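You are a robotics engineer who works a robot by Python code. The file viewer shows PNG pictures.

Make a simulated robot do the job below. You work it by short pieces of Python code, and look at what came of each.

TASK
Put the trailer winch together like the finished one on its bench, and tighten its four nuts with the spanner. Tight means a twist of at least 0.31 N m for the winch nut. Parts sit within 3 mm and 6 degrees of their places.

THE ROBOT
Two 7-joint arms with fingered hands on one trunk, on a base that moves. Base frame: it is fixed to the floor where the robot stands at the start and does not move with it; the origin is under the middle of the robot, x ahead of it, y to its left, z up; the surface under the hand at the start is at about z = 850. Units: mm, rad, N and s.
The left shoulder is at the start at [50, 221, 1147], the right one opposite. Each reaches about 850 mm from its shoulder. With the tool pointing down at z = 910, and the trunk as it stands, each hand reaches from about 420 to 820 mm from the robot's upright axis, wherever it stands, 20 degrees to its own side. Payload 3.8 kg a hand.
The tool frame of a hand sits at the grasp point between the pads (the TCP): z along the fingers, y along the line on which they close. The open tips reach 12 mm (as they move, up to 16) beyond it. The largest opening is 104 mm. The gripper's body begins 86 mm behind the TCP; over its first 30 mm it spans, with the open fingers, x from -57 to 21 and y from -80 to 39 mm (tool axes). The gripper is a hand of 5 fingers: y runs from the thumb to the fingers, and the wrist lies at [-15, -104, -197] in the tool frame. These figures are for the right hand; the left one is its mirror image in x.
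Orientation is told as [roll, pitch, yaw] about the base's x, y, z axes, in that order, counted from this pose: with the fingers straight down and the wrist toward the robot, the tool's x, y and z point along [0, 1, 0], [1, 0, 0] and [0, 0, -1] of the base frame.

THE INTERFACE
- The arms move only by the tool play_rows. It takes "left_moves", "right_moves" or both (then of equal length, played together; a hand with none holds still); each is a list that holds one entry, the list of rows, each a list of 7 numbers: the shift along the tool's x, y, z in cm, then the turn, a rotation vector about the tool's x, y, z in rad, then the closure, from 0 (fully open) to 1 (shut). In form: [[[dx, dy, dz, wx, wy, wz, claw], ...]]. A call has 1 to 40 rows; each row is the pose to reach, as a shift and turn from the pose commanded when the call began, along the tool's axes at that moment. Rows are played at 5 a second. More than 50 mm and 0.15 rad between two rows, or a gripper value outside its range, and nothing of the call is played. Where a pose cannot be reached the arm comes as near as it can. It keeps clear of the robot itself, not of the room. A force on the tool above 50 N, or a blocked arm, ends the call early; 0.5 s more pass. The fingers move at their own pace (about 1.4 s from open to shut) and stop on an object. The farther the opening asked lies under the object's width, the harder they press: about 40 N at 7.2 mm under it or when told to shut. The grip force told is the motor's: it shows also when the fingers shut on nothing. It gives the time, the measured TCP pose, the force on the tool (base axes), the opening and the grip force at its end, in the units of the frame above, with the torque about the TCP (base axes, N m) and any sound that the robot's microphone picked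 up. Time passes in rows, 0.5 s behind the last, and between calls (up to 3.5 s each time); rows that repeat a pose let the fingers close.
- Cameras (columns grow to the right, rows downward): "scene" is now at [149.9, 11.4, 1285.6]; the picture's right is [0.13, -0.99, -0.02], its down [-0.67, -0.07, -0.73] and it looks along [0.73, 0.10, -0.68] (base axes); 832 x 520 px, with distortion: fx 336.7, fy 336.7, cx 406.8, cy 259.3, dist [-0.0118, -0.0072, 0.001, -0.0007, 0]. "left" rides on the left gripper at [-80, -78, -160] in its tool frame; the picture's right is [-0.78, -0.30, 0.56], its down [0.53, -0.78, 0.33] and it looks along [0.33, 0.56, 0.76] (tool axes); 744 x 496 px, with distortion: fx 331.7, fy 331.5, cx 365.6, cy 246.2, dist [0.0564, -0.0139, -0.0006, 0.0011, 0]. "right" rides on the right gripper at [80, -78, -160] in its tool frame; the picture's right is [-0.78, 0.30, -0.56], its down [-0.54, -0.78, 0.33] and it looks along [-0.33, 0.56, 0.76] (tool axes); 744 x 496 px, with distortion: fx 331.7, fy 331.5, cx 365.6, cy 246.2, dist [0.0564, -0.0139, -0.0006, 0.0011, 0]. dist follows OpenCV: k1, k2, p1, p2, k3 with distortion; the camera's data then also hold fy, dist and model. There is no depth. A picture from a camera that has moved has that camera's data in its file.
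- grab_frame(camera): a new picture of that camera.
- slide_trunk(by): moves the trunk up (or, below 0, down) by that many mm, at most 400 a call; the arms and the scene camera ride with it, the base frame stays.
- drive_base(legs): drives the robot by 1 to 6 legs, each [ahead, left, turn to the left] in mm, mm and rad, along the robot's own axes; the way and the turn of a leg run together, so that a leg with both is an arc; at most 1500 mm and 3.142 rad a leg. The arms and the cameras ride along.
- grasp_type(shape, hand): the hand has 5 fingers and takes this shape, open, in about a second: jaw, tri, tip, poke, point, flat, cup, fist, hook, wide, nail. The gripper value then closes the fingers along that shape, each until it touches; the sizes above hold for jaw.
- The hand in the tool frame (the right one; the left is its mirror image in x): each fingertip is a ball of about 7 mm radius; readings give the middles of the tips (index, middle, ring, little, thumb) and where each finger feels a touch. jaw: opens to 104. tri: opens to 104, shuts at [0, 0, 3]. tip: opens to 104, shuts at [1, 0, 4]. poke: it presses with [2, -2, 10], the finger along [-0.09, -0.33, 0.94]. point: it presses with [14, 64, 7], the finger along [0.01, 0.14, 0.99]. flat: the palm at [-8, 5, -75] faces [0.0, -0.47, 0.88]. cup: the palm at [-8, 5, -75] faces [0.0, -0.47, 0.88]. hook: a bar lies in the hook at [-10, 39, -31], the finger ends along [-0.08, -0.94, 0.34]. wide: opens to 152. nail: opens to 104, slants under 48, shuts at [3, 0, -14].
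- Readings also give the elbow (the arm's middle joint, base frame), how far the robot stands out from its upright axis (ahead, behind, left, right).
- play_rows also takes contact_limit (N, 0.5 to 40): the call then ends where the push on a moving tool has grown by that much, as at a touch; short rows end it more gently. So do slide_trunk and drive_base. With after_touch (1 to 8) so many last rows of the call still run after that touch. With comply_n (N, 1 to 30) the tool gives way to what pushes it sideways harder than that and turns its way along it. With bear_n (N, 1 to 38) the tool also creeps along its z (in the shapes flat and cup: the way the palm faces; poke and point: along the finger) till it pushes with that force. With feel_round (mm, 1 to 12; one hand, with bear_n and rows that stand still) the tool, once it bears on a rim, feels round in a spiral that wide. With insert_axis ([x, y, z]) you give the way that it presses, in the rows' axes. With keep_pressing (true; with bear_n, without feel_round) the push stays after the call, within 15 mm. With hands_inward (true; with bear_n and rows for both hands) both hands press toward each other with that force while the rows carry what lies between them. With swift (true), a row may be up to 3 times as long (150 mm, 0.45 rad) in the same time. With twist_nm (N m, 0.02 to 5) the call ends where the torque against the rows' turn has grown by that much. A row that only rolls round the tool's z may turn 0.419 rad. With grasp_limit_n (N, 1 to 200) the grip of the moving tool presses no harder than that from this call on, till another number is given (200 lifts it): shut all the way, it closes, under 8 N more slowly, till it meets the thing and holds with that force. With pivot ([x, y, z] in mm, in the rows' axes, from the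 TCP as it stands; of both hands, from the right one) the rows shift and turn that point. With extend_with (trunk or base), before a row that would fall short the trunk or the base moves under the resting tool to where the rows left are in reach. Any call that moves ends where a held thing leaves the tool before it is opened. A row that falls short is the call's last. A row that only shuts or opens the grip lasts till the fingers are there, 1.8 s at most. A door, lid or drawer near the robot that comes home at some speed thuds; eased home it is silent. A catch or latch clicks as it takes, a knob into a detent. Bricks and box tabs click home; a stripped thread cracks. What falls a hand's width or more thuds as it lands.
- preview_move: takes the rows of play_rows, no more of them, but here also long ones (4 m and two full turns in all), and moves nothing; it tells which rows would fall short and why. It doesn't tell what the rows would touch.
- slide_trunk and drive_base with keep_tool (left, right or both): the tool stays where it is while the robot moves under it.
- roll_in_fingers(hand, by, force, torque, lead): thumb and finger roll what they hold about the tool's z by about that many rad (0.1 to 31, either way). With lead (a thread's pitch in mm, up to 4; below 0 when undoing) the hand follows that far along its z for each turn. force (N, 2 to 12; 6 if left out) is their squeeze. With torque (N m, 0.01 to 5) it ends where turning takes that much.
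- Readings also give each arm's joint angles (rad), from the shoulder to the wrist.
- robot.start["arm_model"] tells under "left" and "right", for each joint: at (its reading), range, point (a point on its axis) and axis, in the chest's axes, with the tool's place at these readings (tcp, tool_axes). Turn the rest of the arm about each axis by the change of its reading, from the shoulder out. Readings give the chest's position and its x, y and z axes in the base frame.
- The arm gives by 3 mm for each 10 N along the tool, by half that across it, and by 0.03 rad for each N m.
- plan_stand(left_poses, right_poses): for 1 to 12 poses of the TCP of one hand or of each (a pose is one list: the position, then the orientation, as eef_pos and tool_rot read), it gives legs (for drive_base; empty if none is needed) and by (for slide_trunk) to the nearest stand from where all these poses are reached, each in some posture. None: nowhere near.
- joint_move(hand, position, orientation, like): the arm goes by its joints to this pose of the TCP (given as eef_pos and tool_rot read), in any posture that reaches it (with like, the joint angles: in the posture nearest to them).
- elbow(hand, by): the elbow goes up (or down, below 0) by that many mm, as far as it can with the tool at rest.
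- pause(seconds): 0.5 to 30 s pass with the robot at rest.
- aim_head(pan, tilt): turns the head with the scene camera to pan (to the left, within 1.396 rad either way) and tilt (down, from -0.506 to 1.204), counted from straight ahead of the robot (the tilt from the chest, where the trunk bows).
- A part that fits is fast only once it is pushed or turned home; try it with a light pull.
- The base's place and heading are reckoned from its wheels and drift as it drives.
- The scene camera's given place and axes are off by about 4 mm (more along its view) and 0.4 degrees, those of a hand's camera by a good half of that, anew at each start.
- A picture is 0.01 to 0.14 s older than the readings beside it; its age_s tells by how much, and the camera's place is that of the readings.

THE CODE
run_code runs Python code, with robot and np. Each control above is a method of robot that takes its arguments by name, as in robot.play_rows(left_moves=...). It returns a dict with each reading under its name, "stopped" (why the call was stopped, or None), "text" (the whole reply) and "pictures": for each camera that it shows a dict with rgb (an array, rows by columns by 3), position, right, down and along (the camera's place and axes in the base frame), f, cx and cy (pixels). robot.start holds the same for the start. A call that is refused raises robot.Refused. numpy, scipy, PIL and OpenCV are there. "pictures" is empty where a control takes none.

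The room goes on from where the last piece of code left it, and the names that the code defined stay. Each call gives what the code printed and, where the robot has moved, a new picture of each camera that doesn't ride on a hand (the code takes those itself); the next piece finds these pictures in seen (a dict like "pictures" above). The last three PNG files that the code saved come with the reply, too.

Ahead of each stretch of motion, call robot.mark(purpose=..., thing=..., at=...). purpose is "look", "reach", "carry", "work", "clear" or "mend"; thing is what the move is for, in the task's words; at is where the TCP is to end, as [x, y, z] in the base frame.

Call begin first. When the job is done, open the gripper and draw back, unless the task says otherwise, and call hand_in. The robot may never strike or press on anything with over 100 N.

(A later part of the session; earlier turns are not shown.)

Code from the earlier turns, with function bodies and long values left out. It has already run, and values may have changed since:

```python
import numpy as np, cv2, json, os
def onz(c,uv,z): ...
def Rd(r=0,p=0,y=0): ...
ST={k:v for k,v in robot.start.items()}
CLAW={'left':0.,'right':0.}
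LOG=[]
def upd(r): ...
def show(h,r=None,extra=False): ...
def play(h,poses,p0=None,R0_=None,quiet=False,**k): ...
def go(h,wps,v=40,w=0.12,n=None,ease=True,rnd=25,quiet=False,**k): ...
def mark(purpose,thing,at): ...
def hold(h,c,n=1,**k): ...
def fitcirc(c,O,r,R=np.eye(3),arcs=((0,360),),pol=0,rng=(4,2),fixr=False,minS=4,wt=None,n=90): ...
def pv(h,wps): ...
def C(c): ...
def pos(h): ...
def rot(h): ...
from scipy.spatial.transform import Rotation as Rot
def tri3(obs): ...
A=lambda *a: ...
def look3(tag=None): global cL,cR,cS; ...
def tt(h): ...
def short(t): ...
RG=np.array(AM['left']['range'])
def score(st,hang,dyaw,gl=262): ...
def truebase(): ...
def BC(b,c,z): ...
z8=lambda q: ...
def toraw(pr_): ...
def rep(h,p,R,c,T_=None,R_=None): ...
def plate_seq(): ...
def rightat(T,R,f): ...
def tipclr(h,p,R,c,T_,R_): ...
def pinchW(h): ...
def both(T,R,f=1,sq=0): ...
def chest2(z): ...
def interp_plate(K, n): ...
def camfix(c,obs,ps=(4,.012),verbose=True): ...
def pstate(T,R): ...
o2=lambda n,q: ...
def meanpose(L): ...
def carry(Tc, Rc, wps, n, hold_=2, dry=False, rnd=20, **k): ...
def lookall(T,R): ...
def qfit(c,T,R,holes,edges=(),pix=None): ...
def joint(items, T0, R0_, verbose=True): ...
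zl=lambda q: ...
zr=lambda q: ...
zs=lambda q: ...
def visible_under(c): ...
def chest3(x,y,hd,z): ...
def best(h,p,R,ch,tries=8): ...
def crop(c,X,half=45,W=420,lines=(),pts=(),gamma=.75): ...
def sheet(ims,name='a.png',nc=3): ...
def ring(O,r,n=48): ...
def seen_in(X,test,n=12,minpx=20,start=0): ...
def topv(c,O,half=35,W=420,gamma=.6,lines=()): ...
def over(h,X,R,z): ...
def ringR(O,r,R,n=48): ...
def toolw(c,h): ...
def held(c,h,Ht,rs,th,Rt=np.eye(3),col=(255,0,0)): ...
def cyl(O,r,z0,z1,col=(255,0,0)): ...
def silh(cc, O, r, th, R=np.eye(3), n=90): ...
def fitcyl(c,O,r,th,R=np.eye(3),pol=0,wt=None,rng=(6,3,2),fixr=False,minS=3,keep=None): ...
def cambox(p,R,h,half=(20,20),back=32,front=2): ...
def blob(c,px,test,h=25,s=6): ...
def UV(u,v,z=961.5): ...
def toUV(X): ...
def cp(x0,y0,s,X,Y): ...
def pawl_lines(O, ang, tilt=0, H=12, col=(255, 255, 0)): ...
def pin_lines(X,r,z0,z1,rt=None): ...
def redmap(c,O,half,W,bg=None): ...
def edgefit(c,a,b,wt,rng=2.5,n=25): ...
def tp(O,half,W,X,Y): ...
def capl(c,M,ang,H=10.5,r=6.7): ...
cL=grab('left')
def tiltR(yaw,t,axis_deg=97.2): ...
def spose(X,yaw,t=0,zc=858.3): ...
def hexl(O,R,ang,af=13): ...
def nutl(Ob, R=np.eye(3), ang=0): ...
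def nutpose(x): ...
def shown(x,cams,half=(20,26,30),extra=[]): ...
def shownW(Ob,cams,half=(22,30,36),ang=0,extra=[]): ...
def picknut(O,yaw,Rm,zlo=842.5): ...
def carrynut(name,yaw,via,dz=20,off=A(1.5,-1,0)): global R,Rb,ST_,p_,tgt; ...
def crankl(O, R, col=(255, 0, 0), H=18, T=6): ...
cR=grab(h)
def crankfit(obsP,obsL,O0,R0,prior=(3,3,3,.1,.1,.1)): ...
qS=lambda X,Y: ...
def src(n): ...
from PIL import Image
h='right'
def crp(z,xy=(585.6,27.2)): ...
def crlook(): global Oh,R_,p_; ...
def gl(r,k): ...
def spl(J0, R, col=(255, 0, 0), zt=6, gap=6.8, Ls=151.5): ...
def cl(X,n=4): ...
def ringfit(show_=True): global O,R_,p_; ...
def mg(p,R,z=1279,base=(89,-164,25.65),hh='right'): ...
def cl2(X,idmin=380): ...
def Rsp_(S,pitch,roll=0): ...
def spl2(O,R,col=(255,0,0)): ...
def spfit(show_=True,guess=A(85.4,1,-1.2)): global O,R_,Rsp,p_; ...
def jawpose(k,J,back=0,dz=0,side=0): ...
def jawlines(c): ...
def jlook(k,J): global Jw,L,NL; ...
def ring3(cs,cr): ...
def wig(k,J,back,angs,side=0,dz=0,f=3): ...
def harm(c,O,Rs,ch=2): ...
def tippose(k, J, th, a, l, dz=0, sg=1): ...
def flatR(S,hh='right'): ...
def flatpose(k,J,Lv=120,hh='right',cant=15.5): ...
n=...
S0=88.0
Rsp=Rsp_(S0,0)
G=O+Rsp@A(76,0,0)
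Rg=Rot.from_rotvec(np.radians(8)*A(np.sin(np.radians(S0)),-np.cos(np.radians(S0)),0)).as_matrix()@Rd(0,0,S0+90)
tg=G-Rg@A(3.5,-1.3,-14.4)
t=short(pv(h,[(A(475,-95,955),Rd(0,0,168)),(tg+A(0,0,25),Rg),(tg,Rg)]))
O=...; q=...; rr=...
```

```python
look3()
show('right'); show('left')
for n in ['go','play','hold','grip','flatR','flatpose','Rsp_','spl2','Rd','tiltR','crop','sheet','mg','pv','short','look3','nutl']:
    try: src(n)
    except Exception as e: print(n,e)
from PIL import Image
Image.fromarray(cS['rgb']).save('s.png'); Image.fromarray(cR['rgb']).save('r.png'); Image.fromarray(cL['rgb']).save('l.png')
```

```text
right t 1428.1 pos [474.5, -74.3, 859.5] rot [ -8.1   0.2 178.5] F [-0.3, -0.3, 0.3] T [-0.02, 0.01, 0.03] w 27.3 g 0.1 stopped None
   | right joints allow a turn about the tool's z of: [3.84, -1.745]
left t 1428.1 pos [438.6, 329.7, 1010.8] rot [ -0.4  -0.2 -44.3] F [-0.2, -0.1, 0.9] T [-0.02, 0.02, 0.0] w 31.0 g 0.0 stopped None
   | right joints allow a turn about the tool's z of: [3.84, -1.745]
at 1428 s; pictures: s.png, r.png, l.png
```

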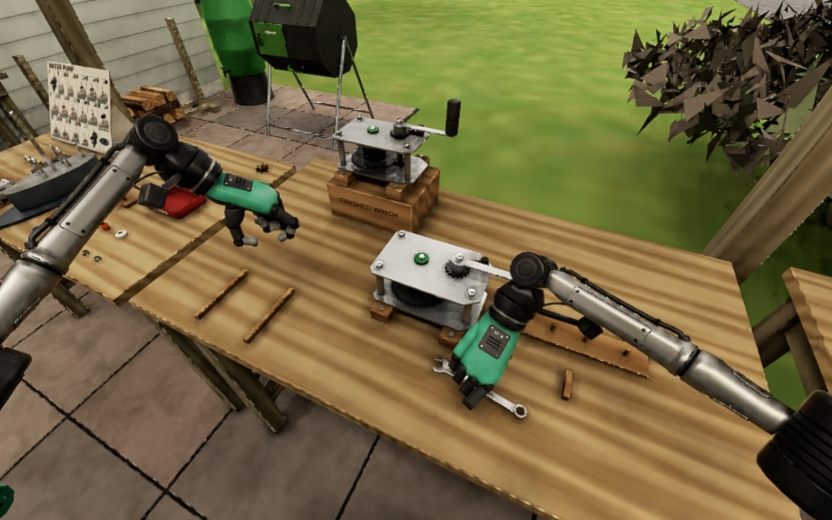

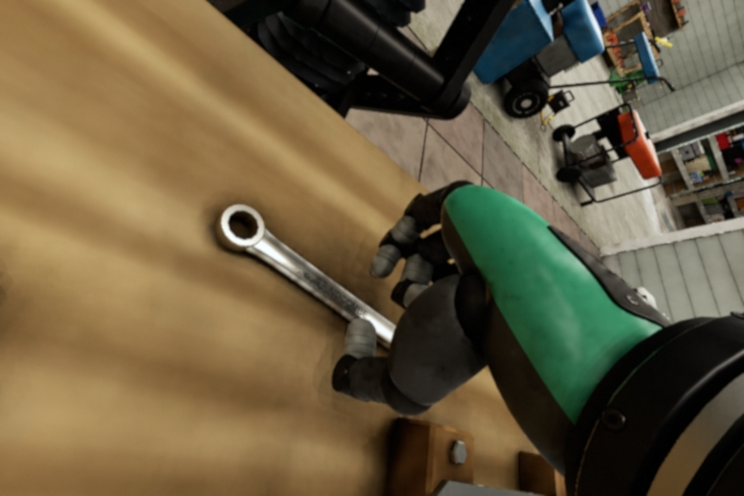

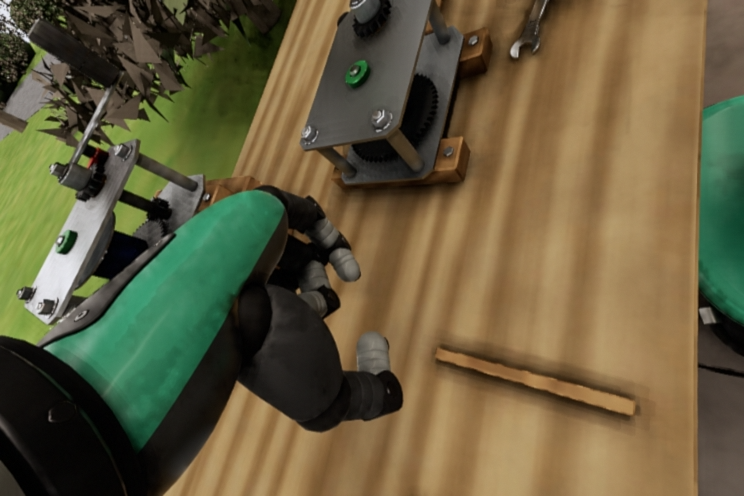

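```python
print(pos(h),ST['right_fingertips'])
Rsp=Rsp_(88,0)
ims=[crop(cR,O+Rsp@A(50,0,0),70,600,spl2(O,Rsp)),crop(cL,O+Rsp@A(140,0,0),50,600,spl2(O,Rsp)),crop(cS,O+Rsp@A(76,0,0),110,600,spl2(O,Rsp))]
sheet(ims,'a.png',3)
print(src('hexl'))
```

```text
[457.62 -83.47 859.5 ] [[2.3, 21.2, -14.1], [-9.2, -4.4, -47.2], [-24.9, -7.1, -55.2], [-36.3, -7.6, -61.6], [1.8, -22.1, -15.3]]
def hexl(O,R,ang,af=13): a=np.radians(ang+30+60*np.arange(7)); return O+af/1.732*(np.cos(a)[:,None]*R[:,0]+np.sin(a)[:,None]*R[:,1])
at 1428 s; pictures: a.png
```

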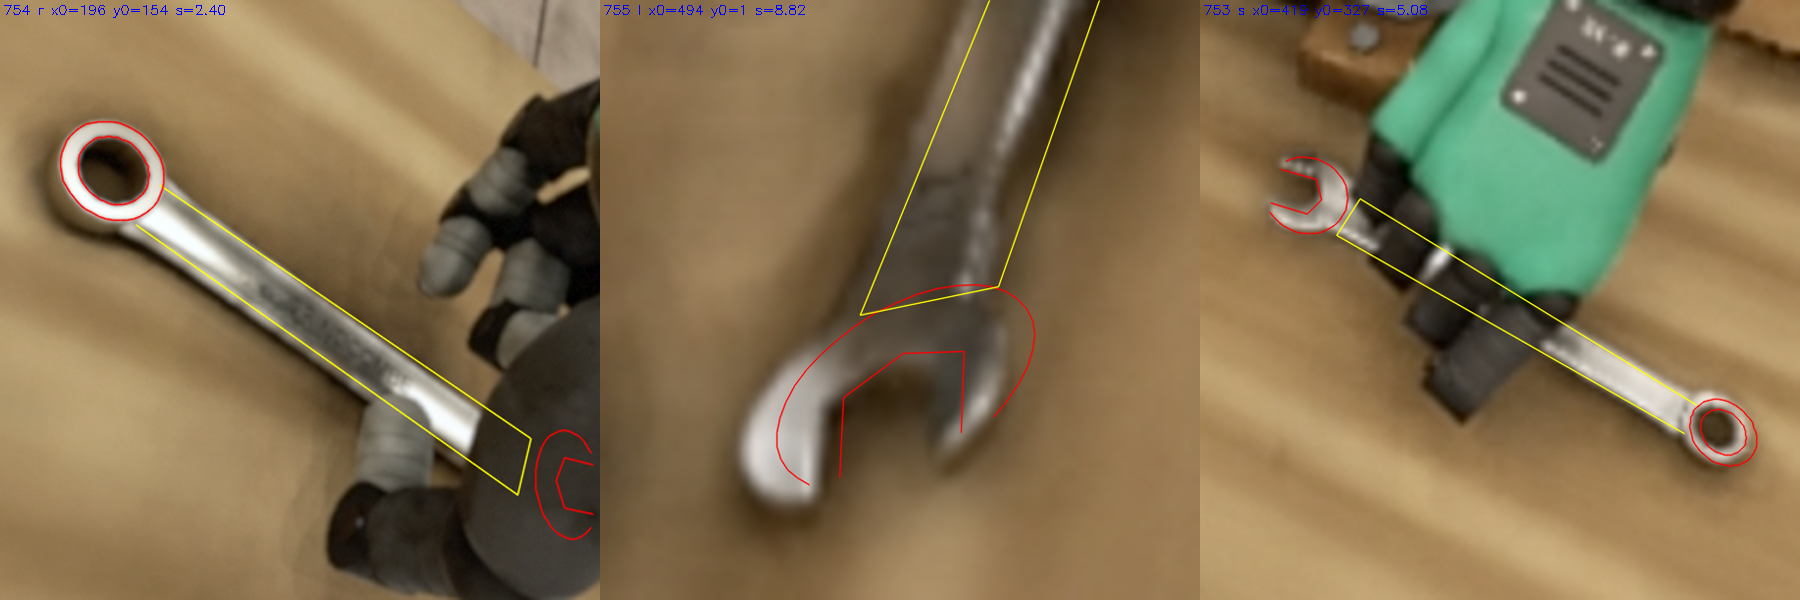

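```python
tg2=tg+A(1.7,0,0)
mark('reach','spanner',tg2)
r=go(h,[(tg2+A(0,-0.3,2.0),Rg,0.74)],v=8,contact_limit=4)
r=hold(h,0.74,3,bear_n=3)
r=hold(h,1,5,bear_n=3,grasp_limit_n=5)
print(tt(h),ST['right_fingertips'])
look3()
ims=[crop(cR,O+Rsp@A(50,0,0),70,600,spl2(O,Rsp)),crop(cL,O+Rsp@A(140,0,0),50,600,spl2(O,Rsp)),crop(cS,O+Rsp@A(76,0,0),110,600,spl2(O,Rsp))]
sheet(ims,'a.png',3)
```

```text
right t 1429.3 pos [475.7, -73.2, 847.5] rot [ -7.7  -0.2 179. ] F [-0.3, 0.5, -0.1] T [0.0, 0.0, 0.02] w 27.3 g 0.1 stopped None
   | right joints allow a turn about the tool's z of: [3.665, -1.745]
right t 1430.3 pos [476.4, -72.9, 844.5] rot [ -7.7  -0.3 179. ] F [-0.4, 0.3, 2.4] T [-0.05, 0.04, 0.0] w 27.4 g 0.0 stopped None
   | left_mean force: [0.18, 0.2, 0.22]
   | right_mean force: [-0.08, -0.1, 0.75]
   | right_touch: [[6.1, 16.8, -7.1], -, -, -, -]
   | right joints allow a turn about the tool's z of: [3.491, -1.571]
right t 1431.8 pos [476.4, -72.7, 844.6] rot [ -7.7  -0.3 179. ] F [0.0, 0.2, 2.1] T [-0.01, 0.03, 0.03] w 9.8 g 4.6 stopped None
   | left_mean force: [0.12, -0.02, -0.04]
   | right_mean force: [-1.1, -0.17, 3.56]
   | right_touch: [[2.3, 7.2, -9.5], -, -, -, [2.9, -8.3, -12.0]]
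   | right joints allow a turn about the tool's z of: [3.491, -1.571]
[2.3, 7.2, -9.5] None [2.9, -8.3, -12.0] [[2.7, 11.4, -14.6], [-9.3, -4.4, -50.8], [-25.3, -7.5, -58.6], [-35.8, -8.3, -63.6], [3.2, -14.2, -16.0]]
at 1432 s; pictures: scene, a.png
```

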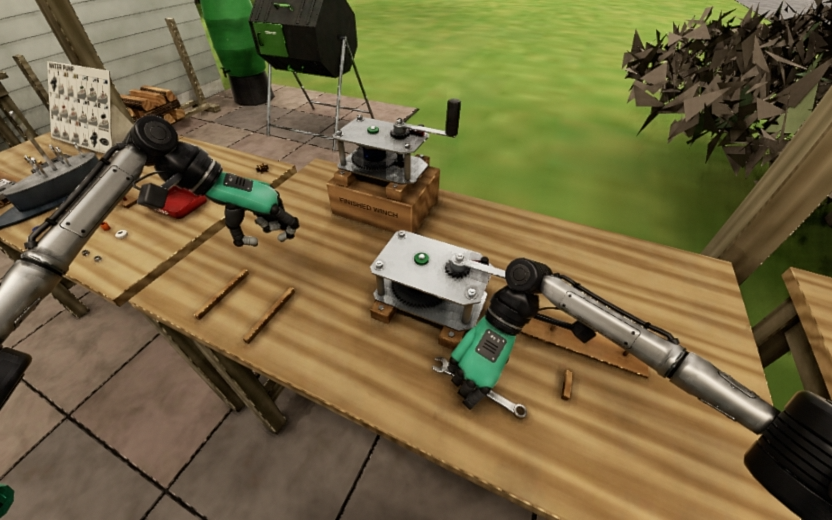

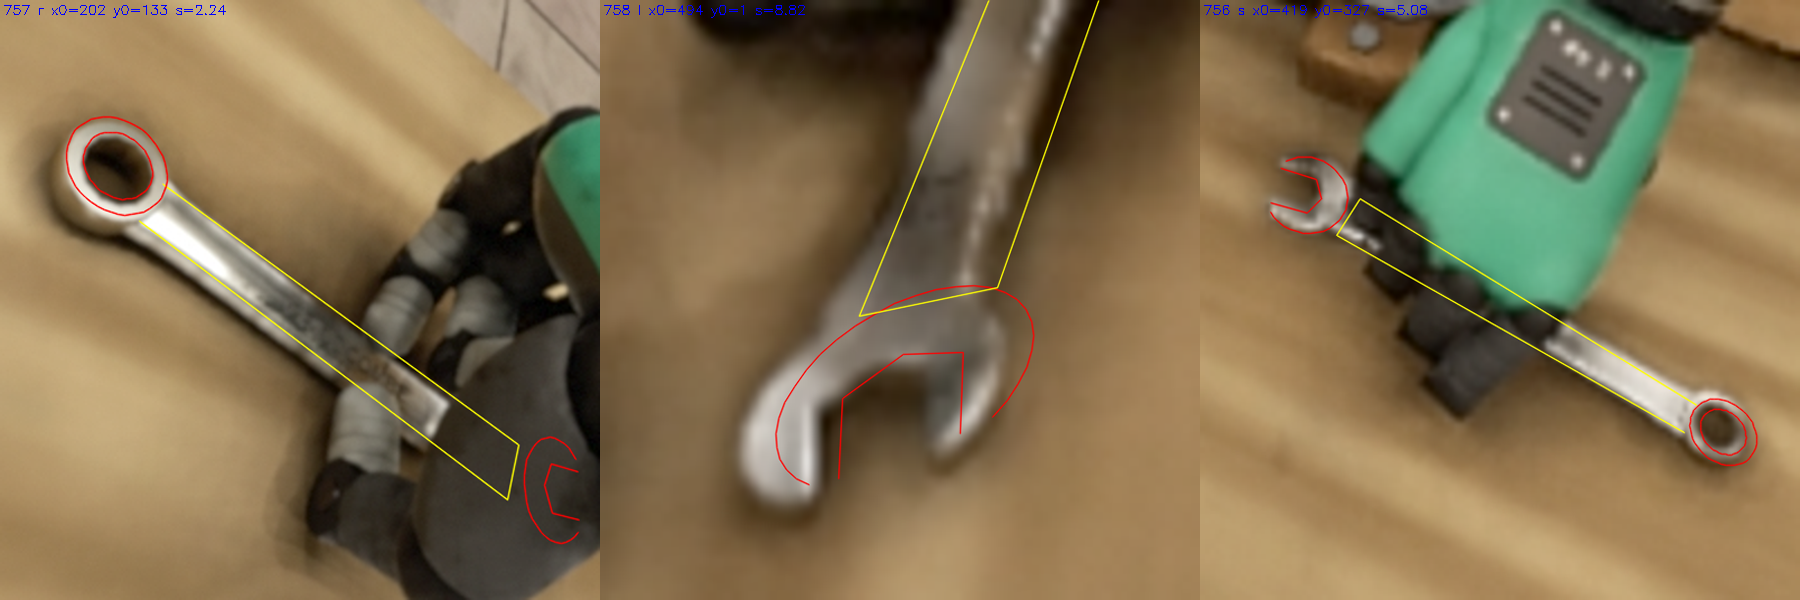

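```python
p=pos(h); R=rot(h)
PL=UV(-42,-20,961.5); print(PL)
mark('carry','spanner',PL+A(0,0,-6))
r=go(h,[(p+A(0,0,34),R,1)],v=7)
print(tt(h),ST['right_fingertips'])
look3()
O1=O+(pos(h)-p)
ims=[crop(cR,O1+Rsp@A(50,0,0),70,600,spl2(O1,Rsp)),crop(cL,O1+Rsp@A(140,0,0),50,600,spl2(O1,Rsp)),crop(cS,O1+Rsp@A(76,0,0),110,600,spl2(O1,Rsp))]
sheet(ims,'a.png',3)
```

```text
[537.94  72.39 961.5 ]
right t 1433.7 pos [476.1, -72.3, 878.6] rot [ -7.7  -0.2 179. ] F [-0.7, -0.6, -0.5] T [0.0, -0.01, 0.0] w 7.1 g 5.1 stopped None
   | right_touch: [[0.4, 3.6, -8.2], -, -, -, [2.4, -9.2, -8.3]]
   | right joints allow a turn about the tool's z of: [4.014, -1.745]
[0.4, 3.6, -8.2] None [2.4, -9.2, -8.3] [[4.2, 9.9, -14.8], [-8.6, -4.0, -55.3], [-25.0, -6.2, -61.6], [-36.2, -6.3, -68.3], [2.9, -13.7, -14.9]]
at 1434 s; pictures: scene, a.png
```

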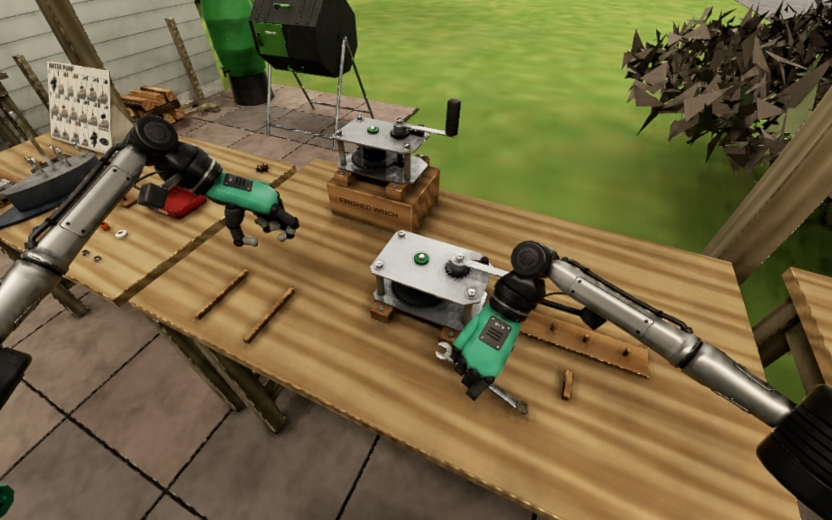

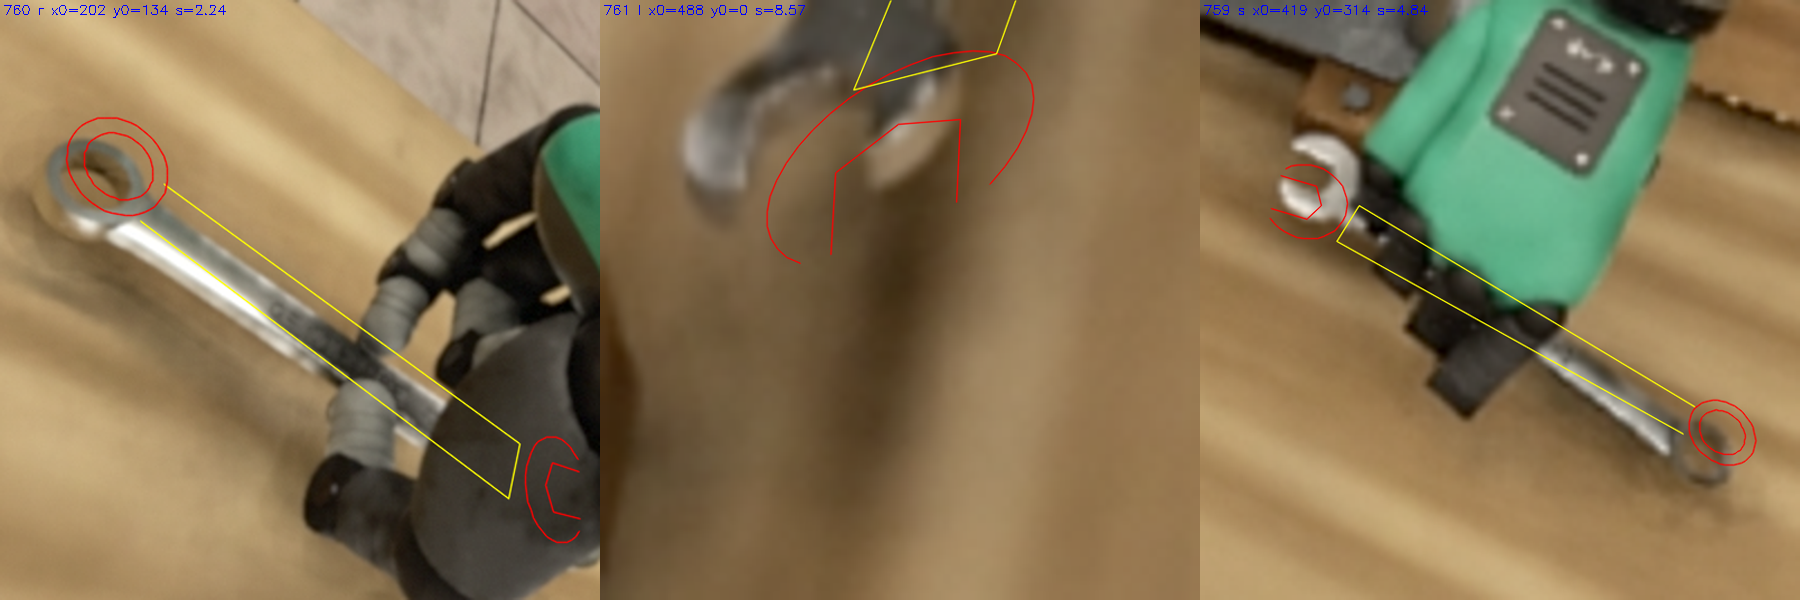

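```python
r=upd(robot.pause(seconds=3)); show(h,r); print(tt(h),ST['right_fingertips'])
look3()
ims=[crop(cR,O1+Rsp@A(50,0,0),70,600,spl2(O1,Rsp)),crop(cR,O1+Rsp@A(76,0,0),25,600),crop(cS,O1+Rsp@A(76,0,0),110,600,spl2(O1,Rsp))]
sheet(ims,'a.png',3)
```

```text
right t 1436.7 pos [476.0, -72.3, 878.4] rot [ -7.7  -0.2 179. ] F [0.2, 0.1, -1.4] T [0.02, 0.02, -0.01] w 7.3 g 5.0 stopped None
   | left_mean force: [0.17, -0.02, -0.02]
   | right_mean force: [0.07, -0.05, -0.67]
   | right_touch: [[0.6, 4.4, -8.2], -, -, -, [1.7, -8.9, -9.3]]
[0.6, 4.4, -8.2] None [1.7, -8.9, -9.3] [[4.2, 9.9, -14.8], [-8.9, -2.7, -56.3], [-25.4, -4.8, -64.4], [-37.6, -5.7, -69.5], [2.9, -13.7, -14.9]]
at 1437 s; pictures: scene, a.png
```

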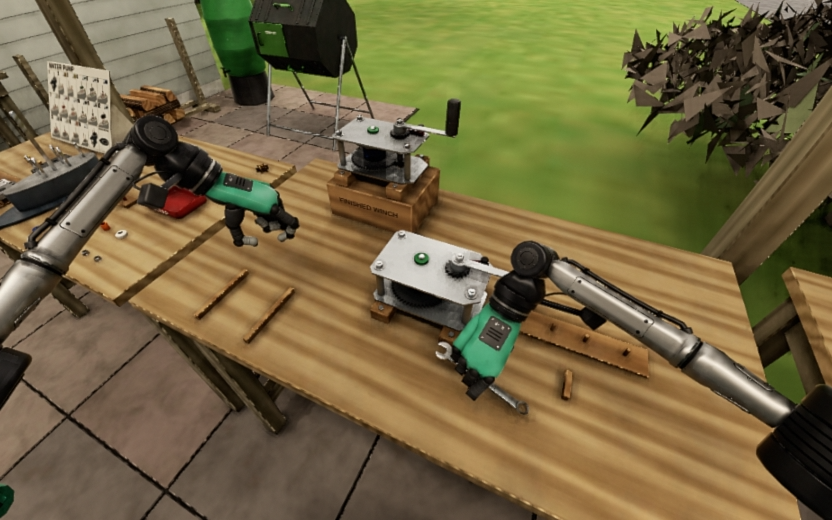

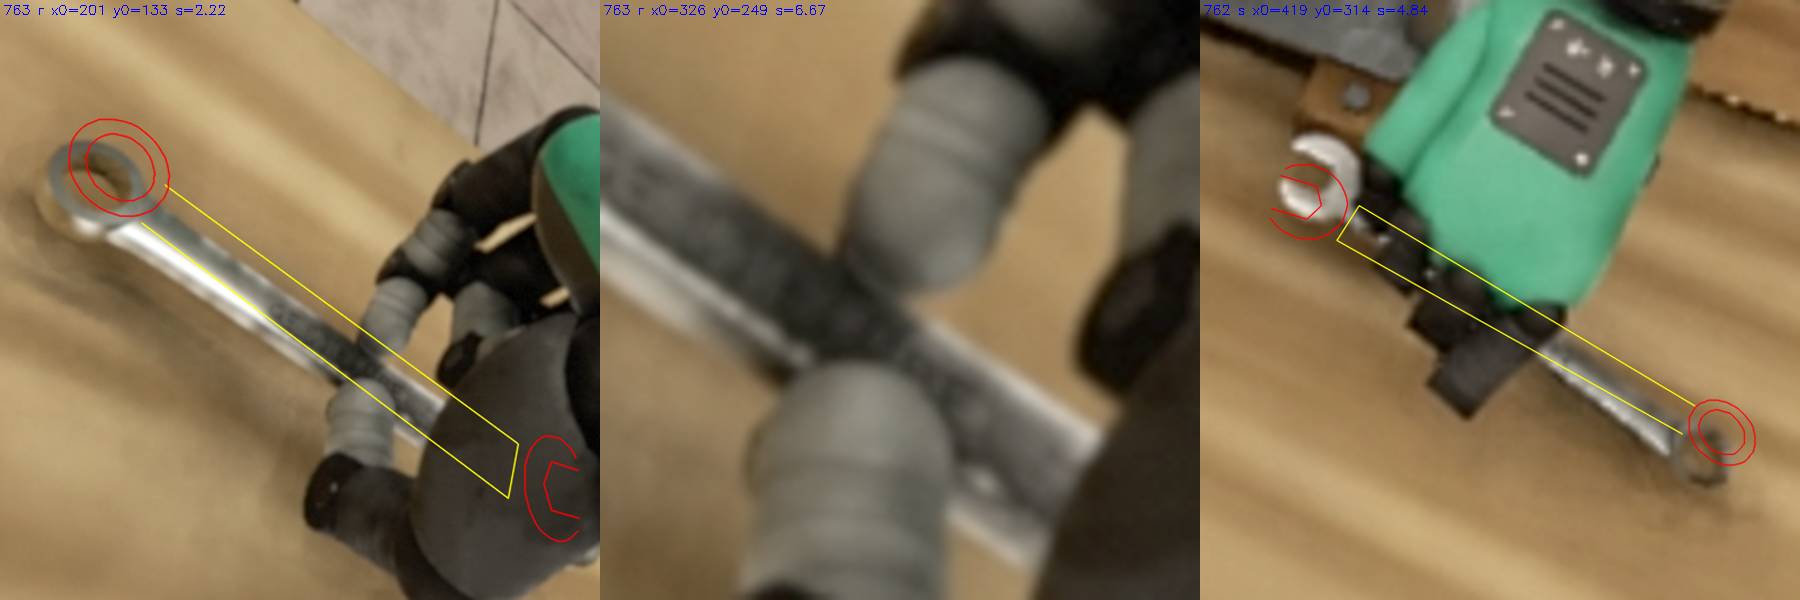

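```python
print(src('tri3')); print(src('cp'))
a=cp(201,133,2.22,95,175); b=cp(419,314,4.84,1702-1200,455)
Or=tri3([(C(cR),a),(C(cS),b)]); print(Or)
c_=cp(419,314,4.84,1312-1200,175)
ims=[crop(cL,O1+Rsp@A(150,0,10),40,600,spl2(O1,Rsp))]
sheet(ims,'a.png',1)
```

```text
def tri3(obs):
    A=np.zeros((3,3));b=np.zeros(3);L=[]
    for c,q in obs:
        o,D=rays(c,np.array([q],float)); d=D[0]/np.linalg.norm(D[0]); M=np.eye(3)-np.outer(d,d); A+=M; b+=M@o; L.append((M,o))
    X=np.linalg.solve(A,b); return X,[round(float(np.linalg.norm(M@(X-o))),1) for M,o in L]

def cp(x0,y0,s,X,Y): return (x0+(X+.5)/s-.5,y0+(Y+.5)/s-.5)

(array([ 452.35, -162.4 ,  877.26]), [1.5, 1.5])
at 1437 s; pictures: a.png
```

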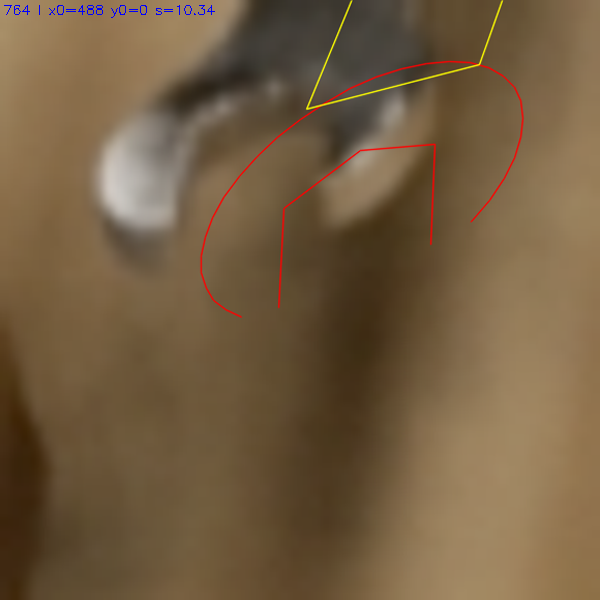

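```python
R1=Rd(0,0,86); PT=PL-R1@A(3.3,-2,0)
wps=[(A(460,-62,985),tiltR(160,0),1),(A(490,50,998),Rd(0,0,106),1),(A(PT[0],PT[1],985),R1,1)]
print(short(pv(h,[(p_,R_) for p_,R_,c in wps])))
r=go(h,wps,v=20,w=0.1)
print(tt(h),ST['right_fingertips'])
look3()
def spmod(pin,S,pitch,roll,s0=76):
    R=Rsp_(S,pitch,roll); return pin+R@A(-s0,0,4),R
pin=pos(h)+rot(h)@A(3.3,-2,-8); O2,R2=spmod(pin,-5,0,-40)
ims=[crop(cR,O2+R2@A(50,0,0),80,600,spl2(O2,R2)),crop(cL,O2+R2@A(76,0,0),100,600,spl2(O2,R2)),crop(cS,O2+R2@A(76,0,0),110,600,spl2(O2,R2))]
sheet(ims,'a.png',3)
```

```text
every row is in reach
right t 1441.3 pos [554.5, 85.1, 983.7] rot [ 0.2  0.  86.8] F [0.2, -0.4, -1.6] T [0.0, 0.01, 0.0] w 6.9 g 4.8 stopped None
   | right_touch: [[-0.7, 3.7, -7.6], -, -, -, [2.0, -9.0, -8.5]]
   | right joints allow a turn about the tool's z of: [1.92, -1.396]
[-0.7, 3.7, -7.6] None [2.0, -9.0, -8.5] [[4.4, 8.7, -14.8], [-8.9, -2.7, -56.3], [-25.4, -4.8, -64.4], [-37.6, -5.7, -69.5], [2.9, -13.7, -14.9]]
at 1441 s; pictures: scene, a.png
```

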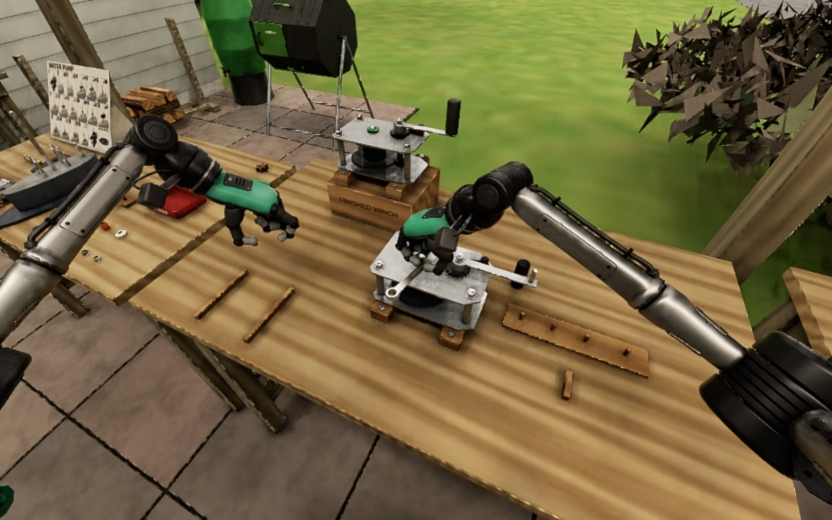

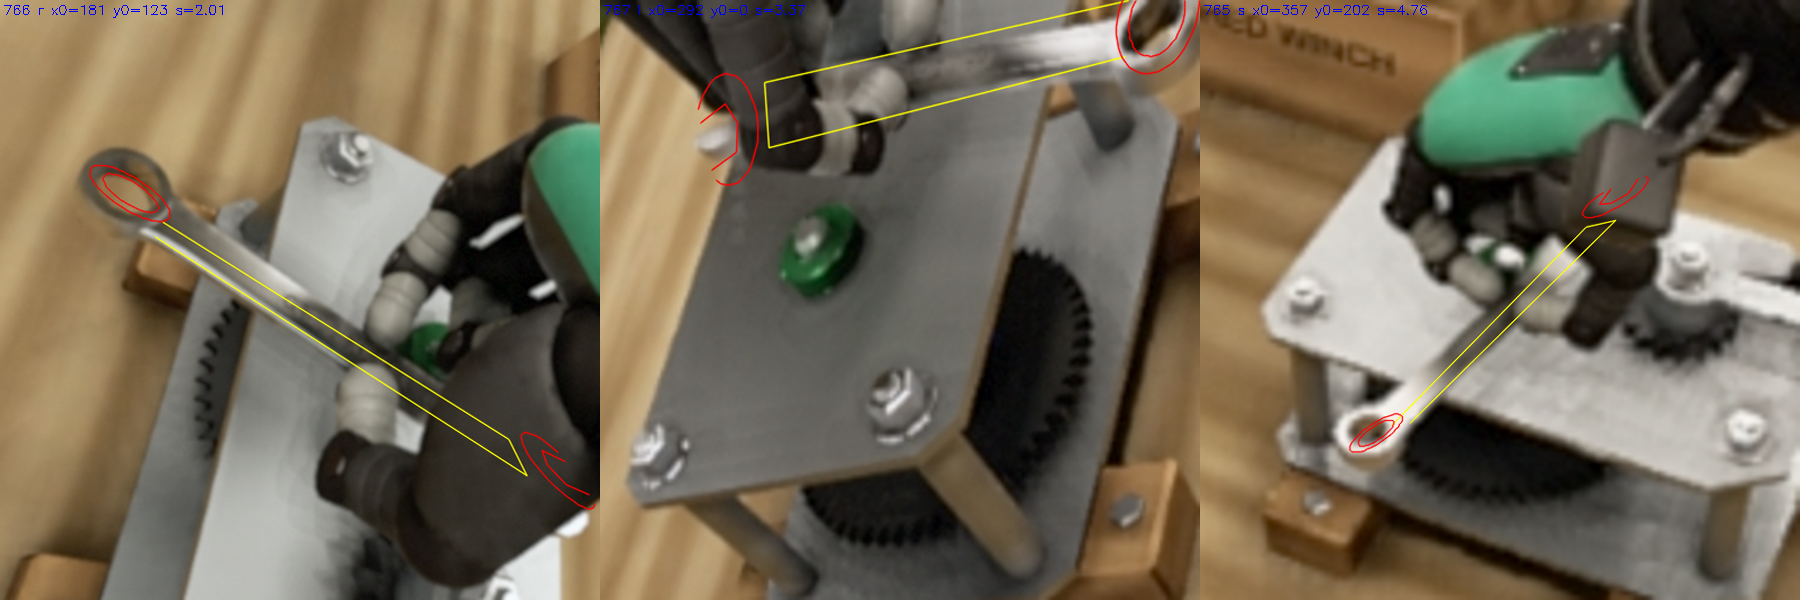

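```python
r=go(h,[(A(PT[0],PT[1],955.5),R1,1)],v=6,contact_limit=2)
print(pos(h),tt(h),ST['right_fingertips'])
look3()
pin=pos(h)+rot(h)@A(3.3,-2,-8); O2,R2=spmod(pin,-5,0,0)
ims=[crop(cR,O2+R2@A(50,0,0),80,600,spl2(O2,R2)),crop(cL,O2+R2@A(76,0,0),100,600,spl2(O2,R2)),crop(cS,O2+R2@A(76,0,0),110,600,spl2(O2,R2))]
sheet(ims,'a.png',3)
```

```text
right t 1443.6 pos [557.2, 83.9, 954.9] rot [-0.3 -0.3 86.7] F [0.4, -0.5, -0.9] T [0.07, 0.0, -0.01] w 7.4 g 5.4 stopped stopped in row 7 (right hand): the force on the tool changed by as much as was asked; the commanded pose now lies on the row's line, as far along as the tool got
   | right_touch: [[-0.3, 4.8, -8.0], -, -, -, [1.8, -8.9, -8.5]]
   | right joints allow a turn about the tool's z of: [2.094, -1.396]
   | stopped in row 7 (right hand): the force on the tool changed by as much as was asked; the commanded pose now lies on the row's line, as far along as the tool got
[542.57  73.53 954.9 ] [-0.3, 4.8, -8.0] None [1.8, -8.9, -8.5] [[4.4, 8.7, -14.8], [-8.9, -2.7, -56.3], [-25.4, -4.8, -64.4], [-37.6, -5.7, -69.5], [2.9, -13.7, -14.9]]
at 1444 s; pictures: scene, a.png
```

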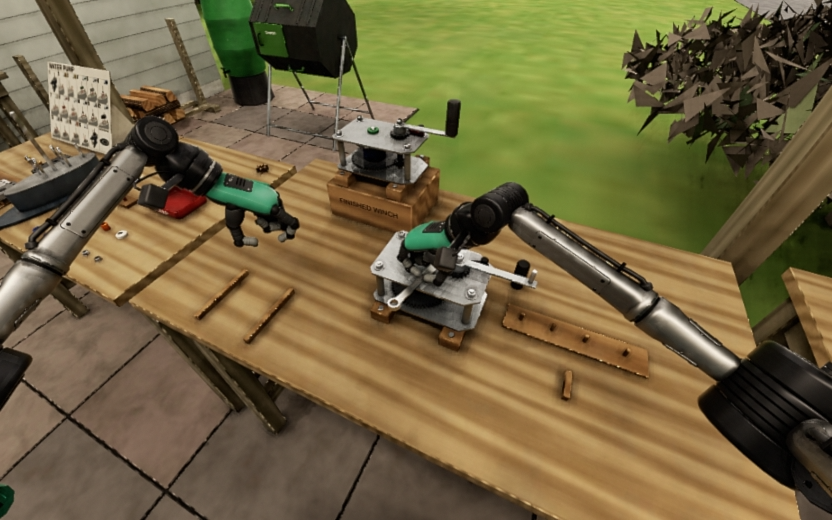

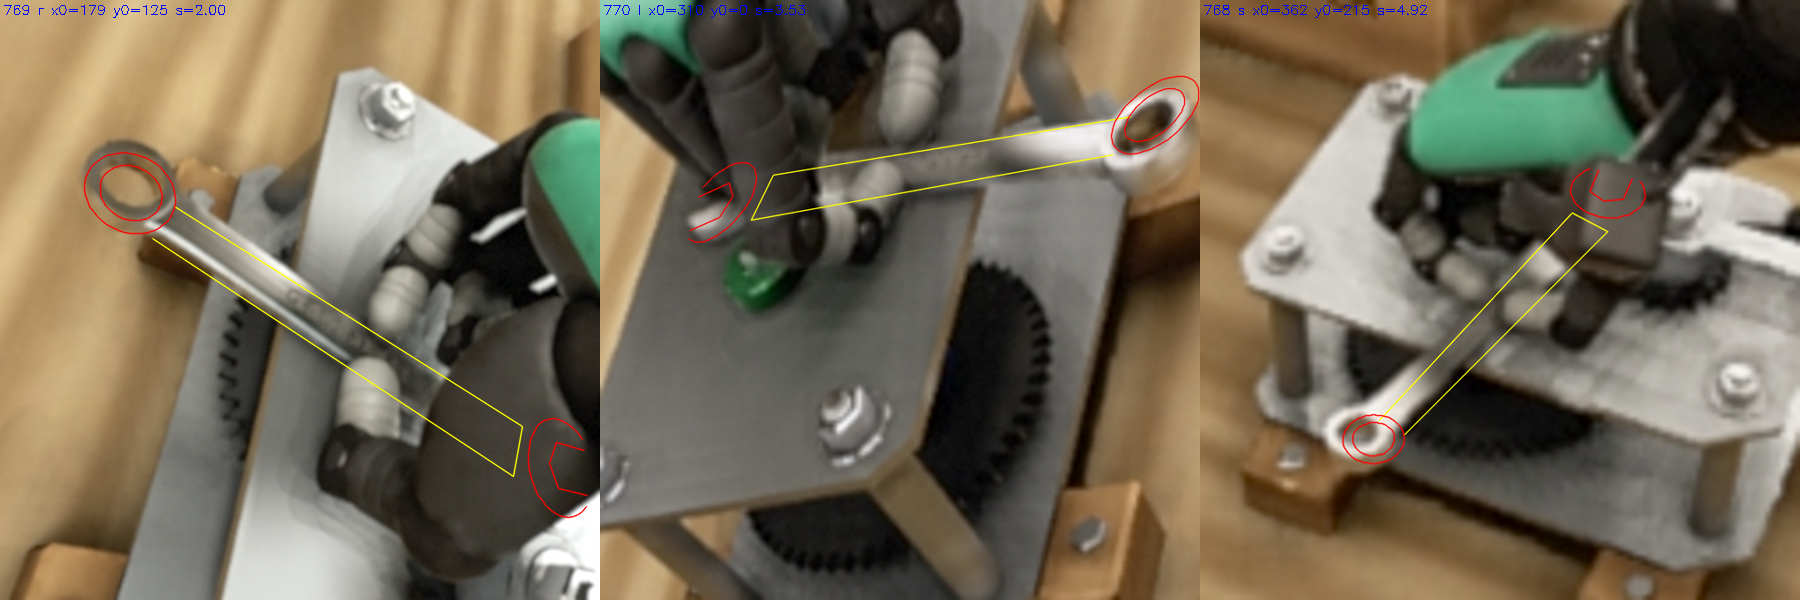

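```python
p=pos(h); R=rot(h)
mark('clear','spanner',p+A(-10,-10,60))
r=play(h,[(p,R,0.88),(p,R,0.8),(p+A(0,0,1),R,0.77),(p+A(0,0,5),R,0.77),(p+A(0,0,16),R,0.77),(p+A(-3,-3,34),R,0.77),(p+A(-8,-8,52),R,0.77),(p+A(-10,-10,60),R,0.77)])
look3()
O2,R2=spmod(A(539.5,72,965.5),-5,0,0)
ims=[crop(cR,O2+R2@A(50,0,0),80,600,spl2(O2,R2)),crop(cL,O2+R2@A(76,0,0),100,600,spl2(O2,R2)),crop(cS,O2+R2@A(76,0,0),110,600,spl2(O2,R2))]
sheet(ims,'a.png',3)
```

```text
right t 1446.2 pos [545.8, 73.4, 1015.4] rot [-0.4 -0.5 86.7] F [0.1, -0.1, 0.3] T [0.01, -0.01, -0.01] w 24.3 g 0.1 stopped None
   | right joints allow a turn about the tool's z of: [1.745, -1.571]
at 1446 s; pictures: scene, a.png
```

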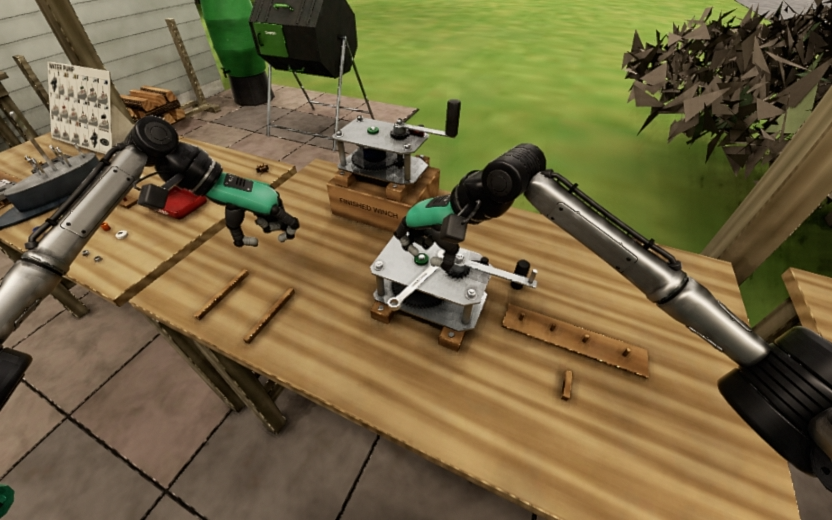

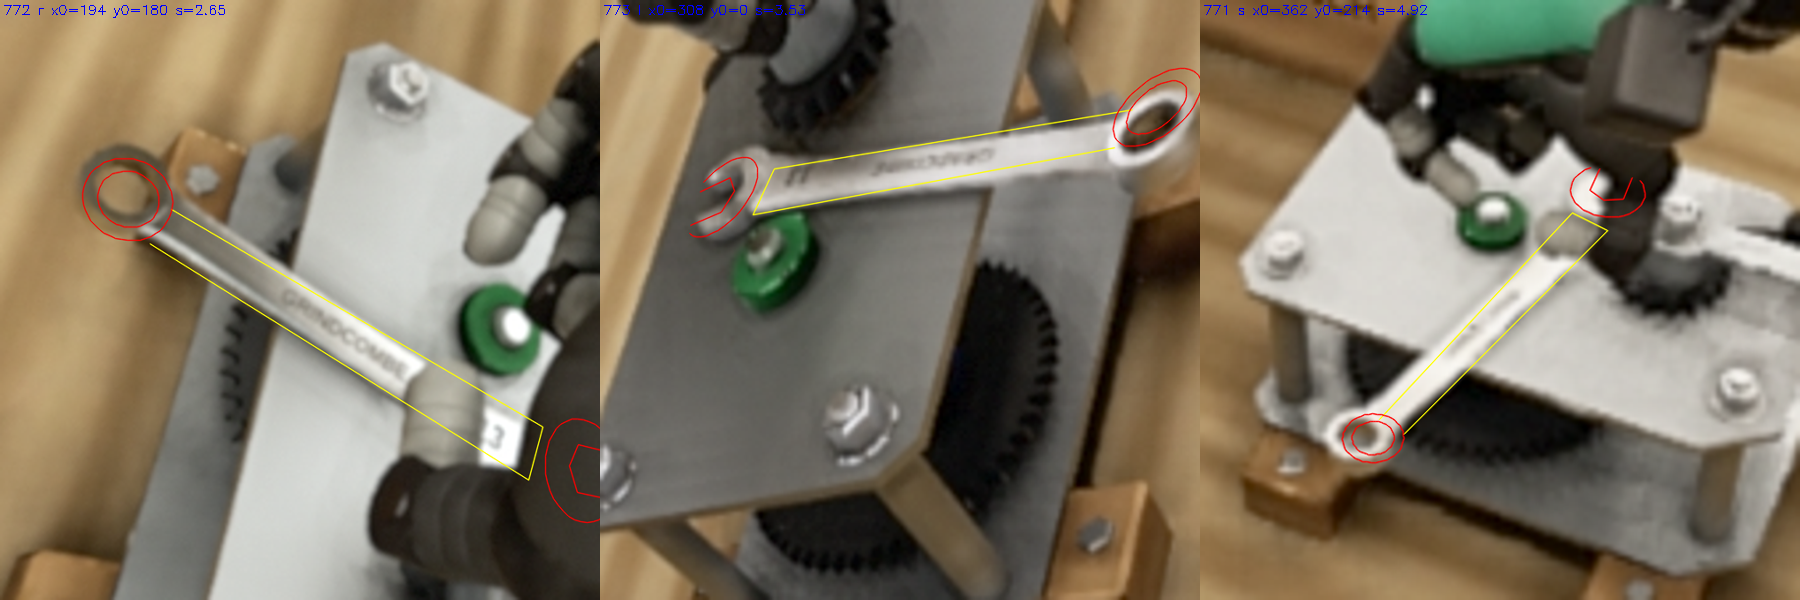

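```python
a=cp(194,180,2.65,124,184); b=cp(362,214,4.92,1362-1200,432); c_=cp(308,0,3.53,1148-600,123)
print(tri3([(C(cR),a),(C(cS),b),(C(cL),c_)]))
for c,q in((cR,a),(cS,b),(cL,c_)): print(onz(C(c),q,967.5))
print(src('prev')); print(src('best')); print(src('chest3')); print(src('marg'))
print(ST['right_joints'] if 'right_joints' in ST else [k for k in ST.keys()])
```

```text
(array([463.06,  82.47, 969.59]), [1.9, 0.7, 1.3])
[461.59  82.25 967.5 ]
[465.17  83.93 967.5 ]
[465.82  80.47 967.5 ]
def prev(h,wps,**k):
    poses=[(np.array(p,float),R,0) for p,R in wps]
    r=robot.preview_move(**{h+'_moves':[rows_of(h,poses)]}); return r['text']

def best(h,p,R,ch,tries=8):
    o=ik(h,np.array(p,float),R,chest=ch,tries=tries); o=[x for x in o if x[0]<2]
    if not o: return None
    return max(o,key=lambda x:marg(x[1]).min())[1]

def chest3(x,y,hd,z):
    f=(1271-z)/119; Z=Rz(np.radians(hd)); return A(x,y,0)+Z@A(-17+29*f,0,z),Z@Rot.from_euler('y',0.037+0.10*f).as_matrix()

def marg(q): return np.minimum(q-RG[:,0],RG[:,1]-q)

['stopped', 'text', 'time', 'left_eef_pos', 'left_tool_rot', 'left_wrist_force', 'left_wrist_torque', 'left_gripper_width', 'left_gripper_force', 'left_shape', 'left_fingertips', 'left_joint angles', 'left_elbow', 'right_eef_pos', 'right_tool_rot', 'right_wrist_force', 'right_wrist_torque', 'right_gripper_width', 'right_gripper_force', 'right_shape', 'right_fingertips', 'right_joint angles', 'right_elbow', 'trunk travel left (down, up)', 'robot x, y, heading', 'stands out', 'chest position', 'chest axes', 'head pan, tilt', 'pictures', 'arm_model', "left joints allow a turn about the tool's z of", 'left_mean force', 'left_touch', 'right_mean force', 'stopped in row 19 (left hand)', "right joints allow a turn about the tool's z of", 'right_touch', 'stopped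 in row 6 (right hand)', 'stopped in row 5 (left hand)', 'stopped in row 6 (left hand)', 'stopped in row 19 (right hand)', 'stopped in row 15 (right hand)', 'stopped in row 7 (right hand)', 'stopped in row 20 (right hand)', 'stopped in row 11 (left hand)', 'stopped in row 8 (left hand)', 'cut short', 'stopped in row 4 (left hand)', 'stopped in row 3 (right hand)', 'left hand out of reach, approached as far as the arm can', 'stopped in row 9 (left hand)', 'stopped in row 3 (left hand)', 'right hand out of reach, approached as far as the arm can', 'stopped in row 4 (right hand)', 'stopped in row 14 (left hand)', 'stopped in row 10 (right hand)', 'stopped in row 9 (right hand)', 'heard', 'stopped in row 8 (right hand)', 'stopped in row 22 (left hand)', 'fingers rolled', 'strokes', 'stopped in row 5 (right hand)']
at 1446 s; pictures: none, as the robot has not moved
```

```python
O=A(463.3,82.5,968); S0=-6.3; R2=Rsp_(S0,0.5,0)
ims=[crop(cR,O+R2@A(50,0,0),80,600,spl2(O,R2)),crop(cL,O+R2@A(76,0,0),100,600,spl2(O,R2)),crop(cS,O+R2@A(76,0,0),110,600,spl2(O,R2))]
sheet(ims,'a.png',3)
print(np.round(ST['right_joint angles'],2)); print(RG)
RF=flatR(S0); G=O+R2@A(25,0,-4); PG=G-RF@A(0,0,3.5); PRE=PG-RF@A(0,0,45)
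print(PG,PRE)
rv=Rot.from_matrix(RF@rot(h).T).as_rotvec(); print(rv,np.linalg.norm(rv))
ax=rv/np.linalg.norm(rv); an=np.linalg.norm(rv)
for a_ in (an,an-2*np.pi):
    W=[]
    for f in np.linspace(0,1,9)[1:]:
        Ri=Rot.from_rotvec(ax*a_*f).as_matrix()@rot(h)
        pi_=pos(h)*(1-f)+PRE*f+A(-40,-10,45)*np.sin(np.pi*f)
        W.append((pi_,Ri))
    print(round(a_,2),short(pv(h,W)))
    print([mg(p_,R_) for p_,R_ in W])
print(np.round(best(h,PRE,RF,chest3(89,-164,25.65,1279)),2))
```

```text
[ 0.98  0.45 -0.98  1.65  1.08 -1.21 -0.11]
[[-1.15  2.97]
 [-0.4   2.57]
 [-2.57  2.57]
 [ 0.03  2.51]
 [-2.86  2.86]
 [-2.01  2.01]
 [-3.    3.  ]]
[487.8   76.27 964.22] [482.86  31.55 964.22]
[-0.21 -2.2   2.19] 3.1092671089417054
3.11 every row is in reach
[(0.67, 3), (0.51, 3), (0.38, 3), (0.29, 3), (0.24, 3), (0.26, 3), (0.34, 3), (0.46, 3)]
-3.17 every row is in reach
[(0.75, 5), (0.71, 5), (0.64, 3), (0.56, 3), (0.5, 3), (0.47, 3), (0.45, 3), (0.46, 3)]
[ 0.29  0.72 -0.78  2.05 -2.31  0.76 -0.18]
at 1446 s; pictures: scene, a.png
```

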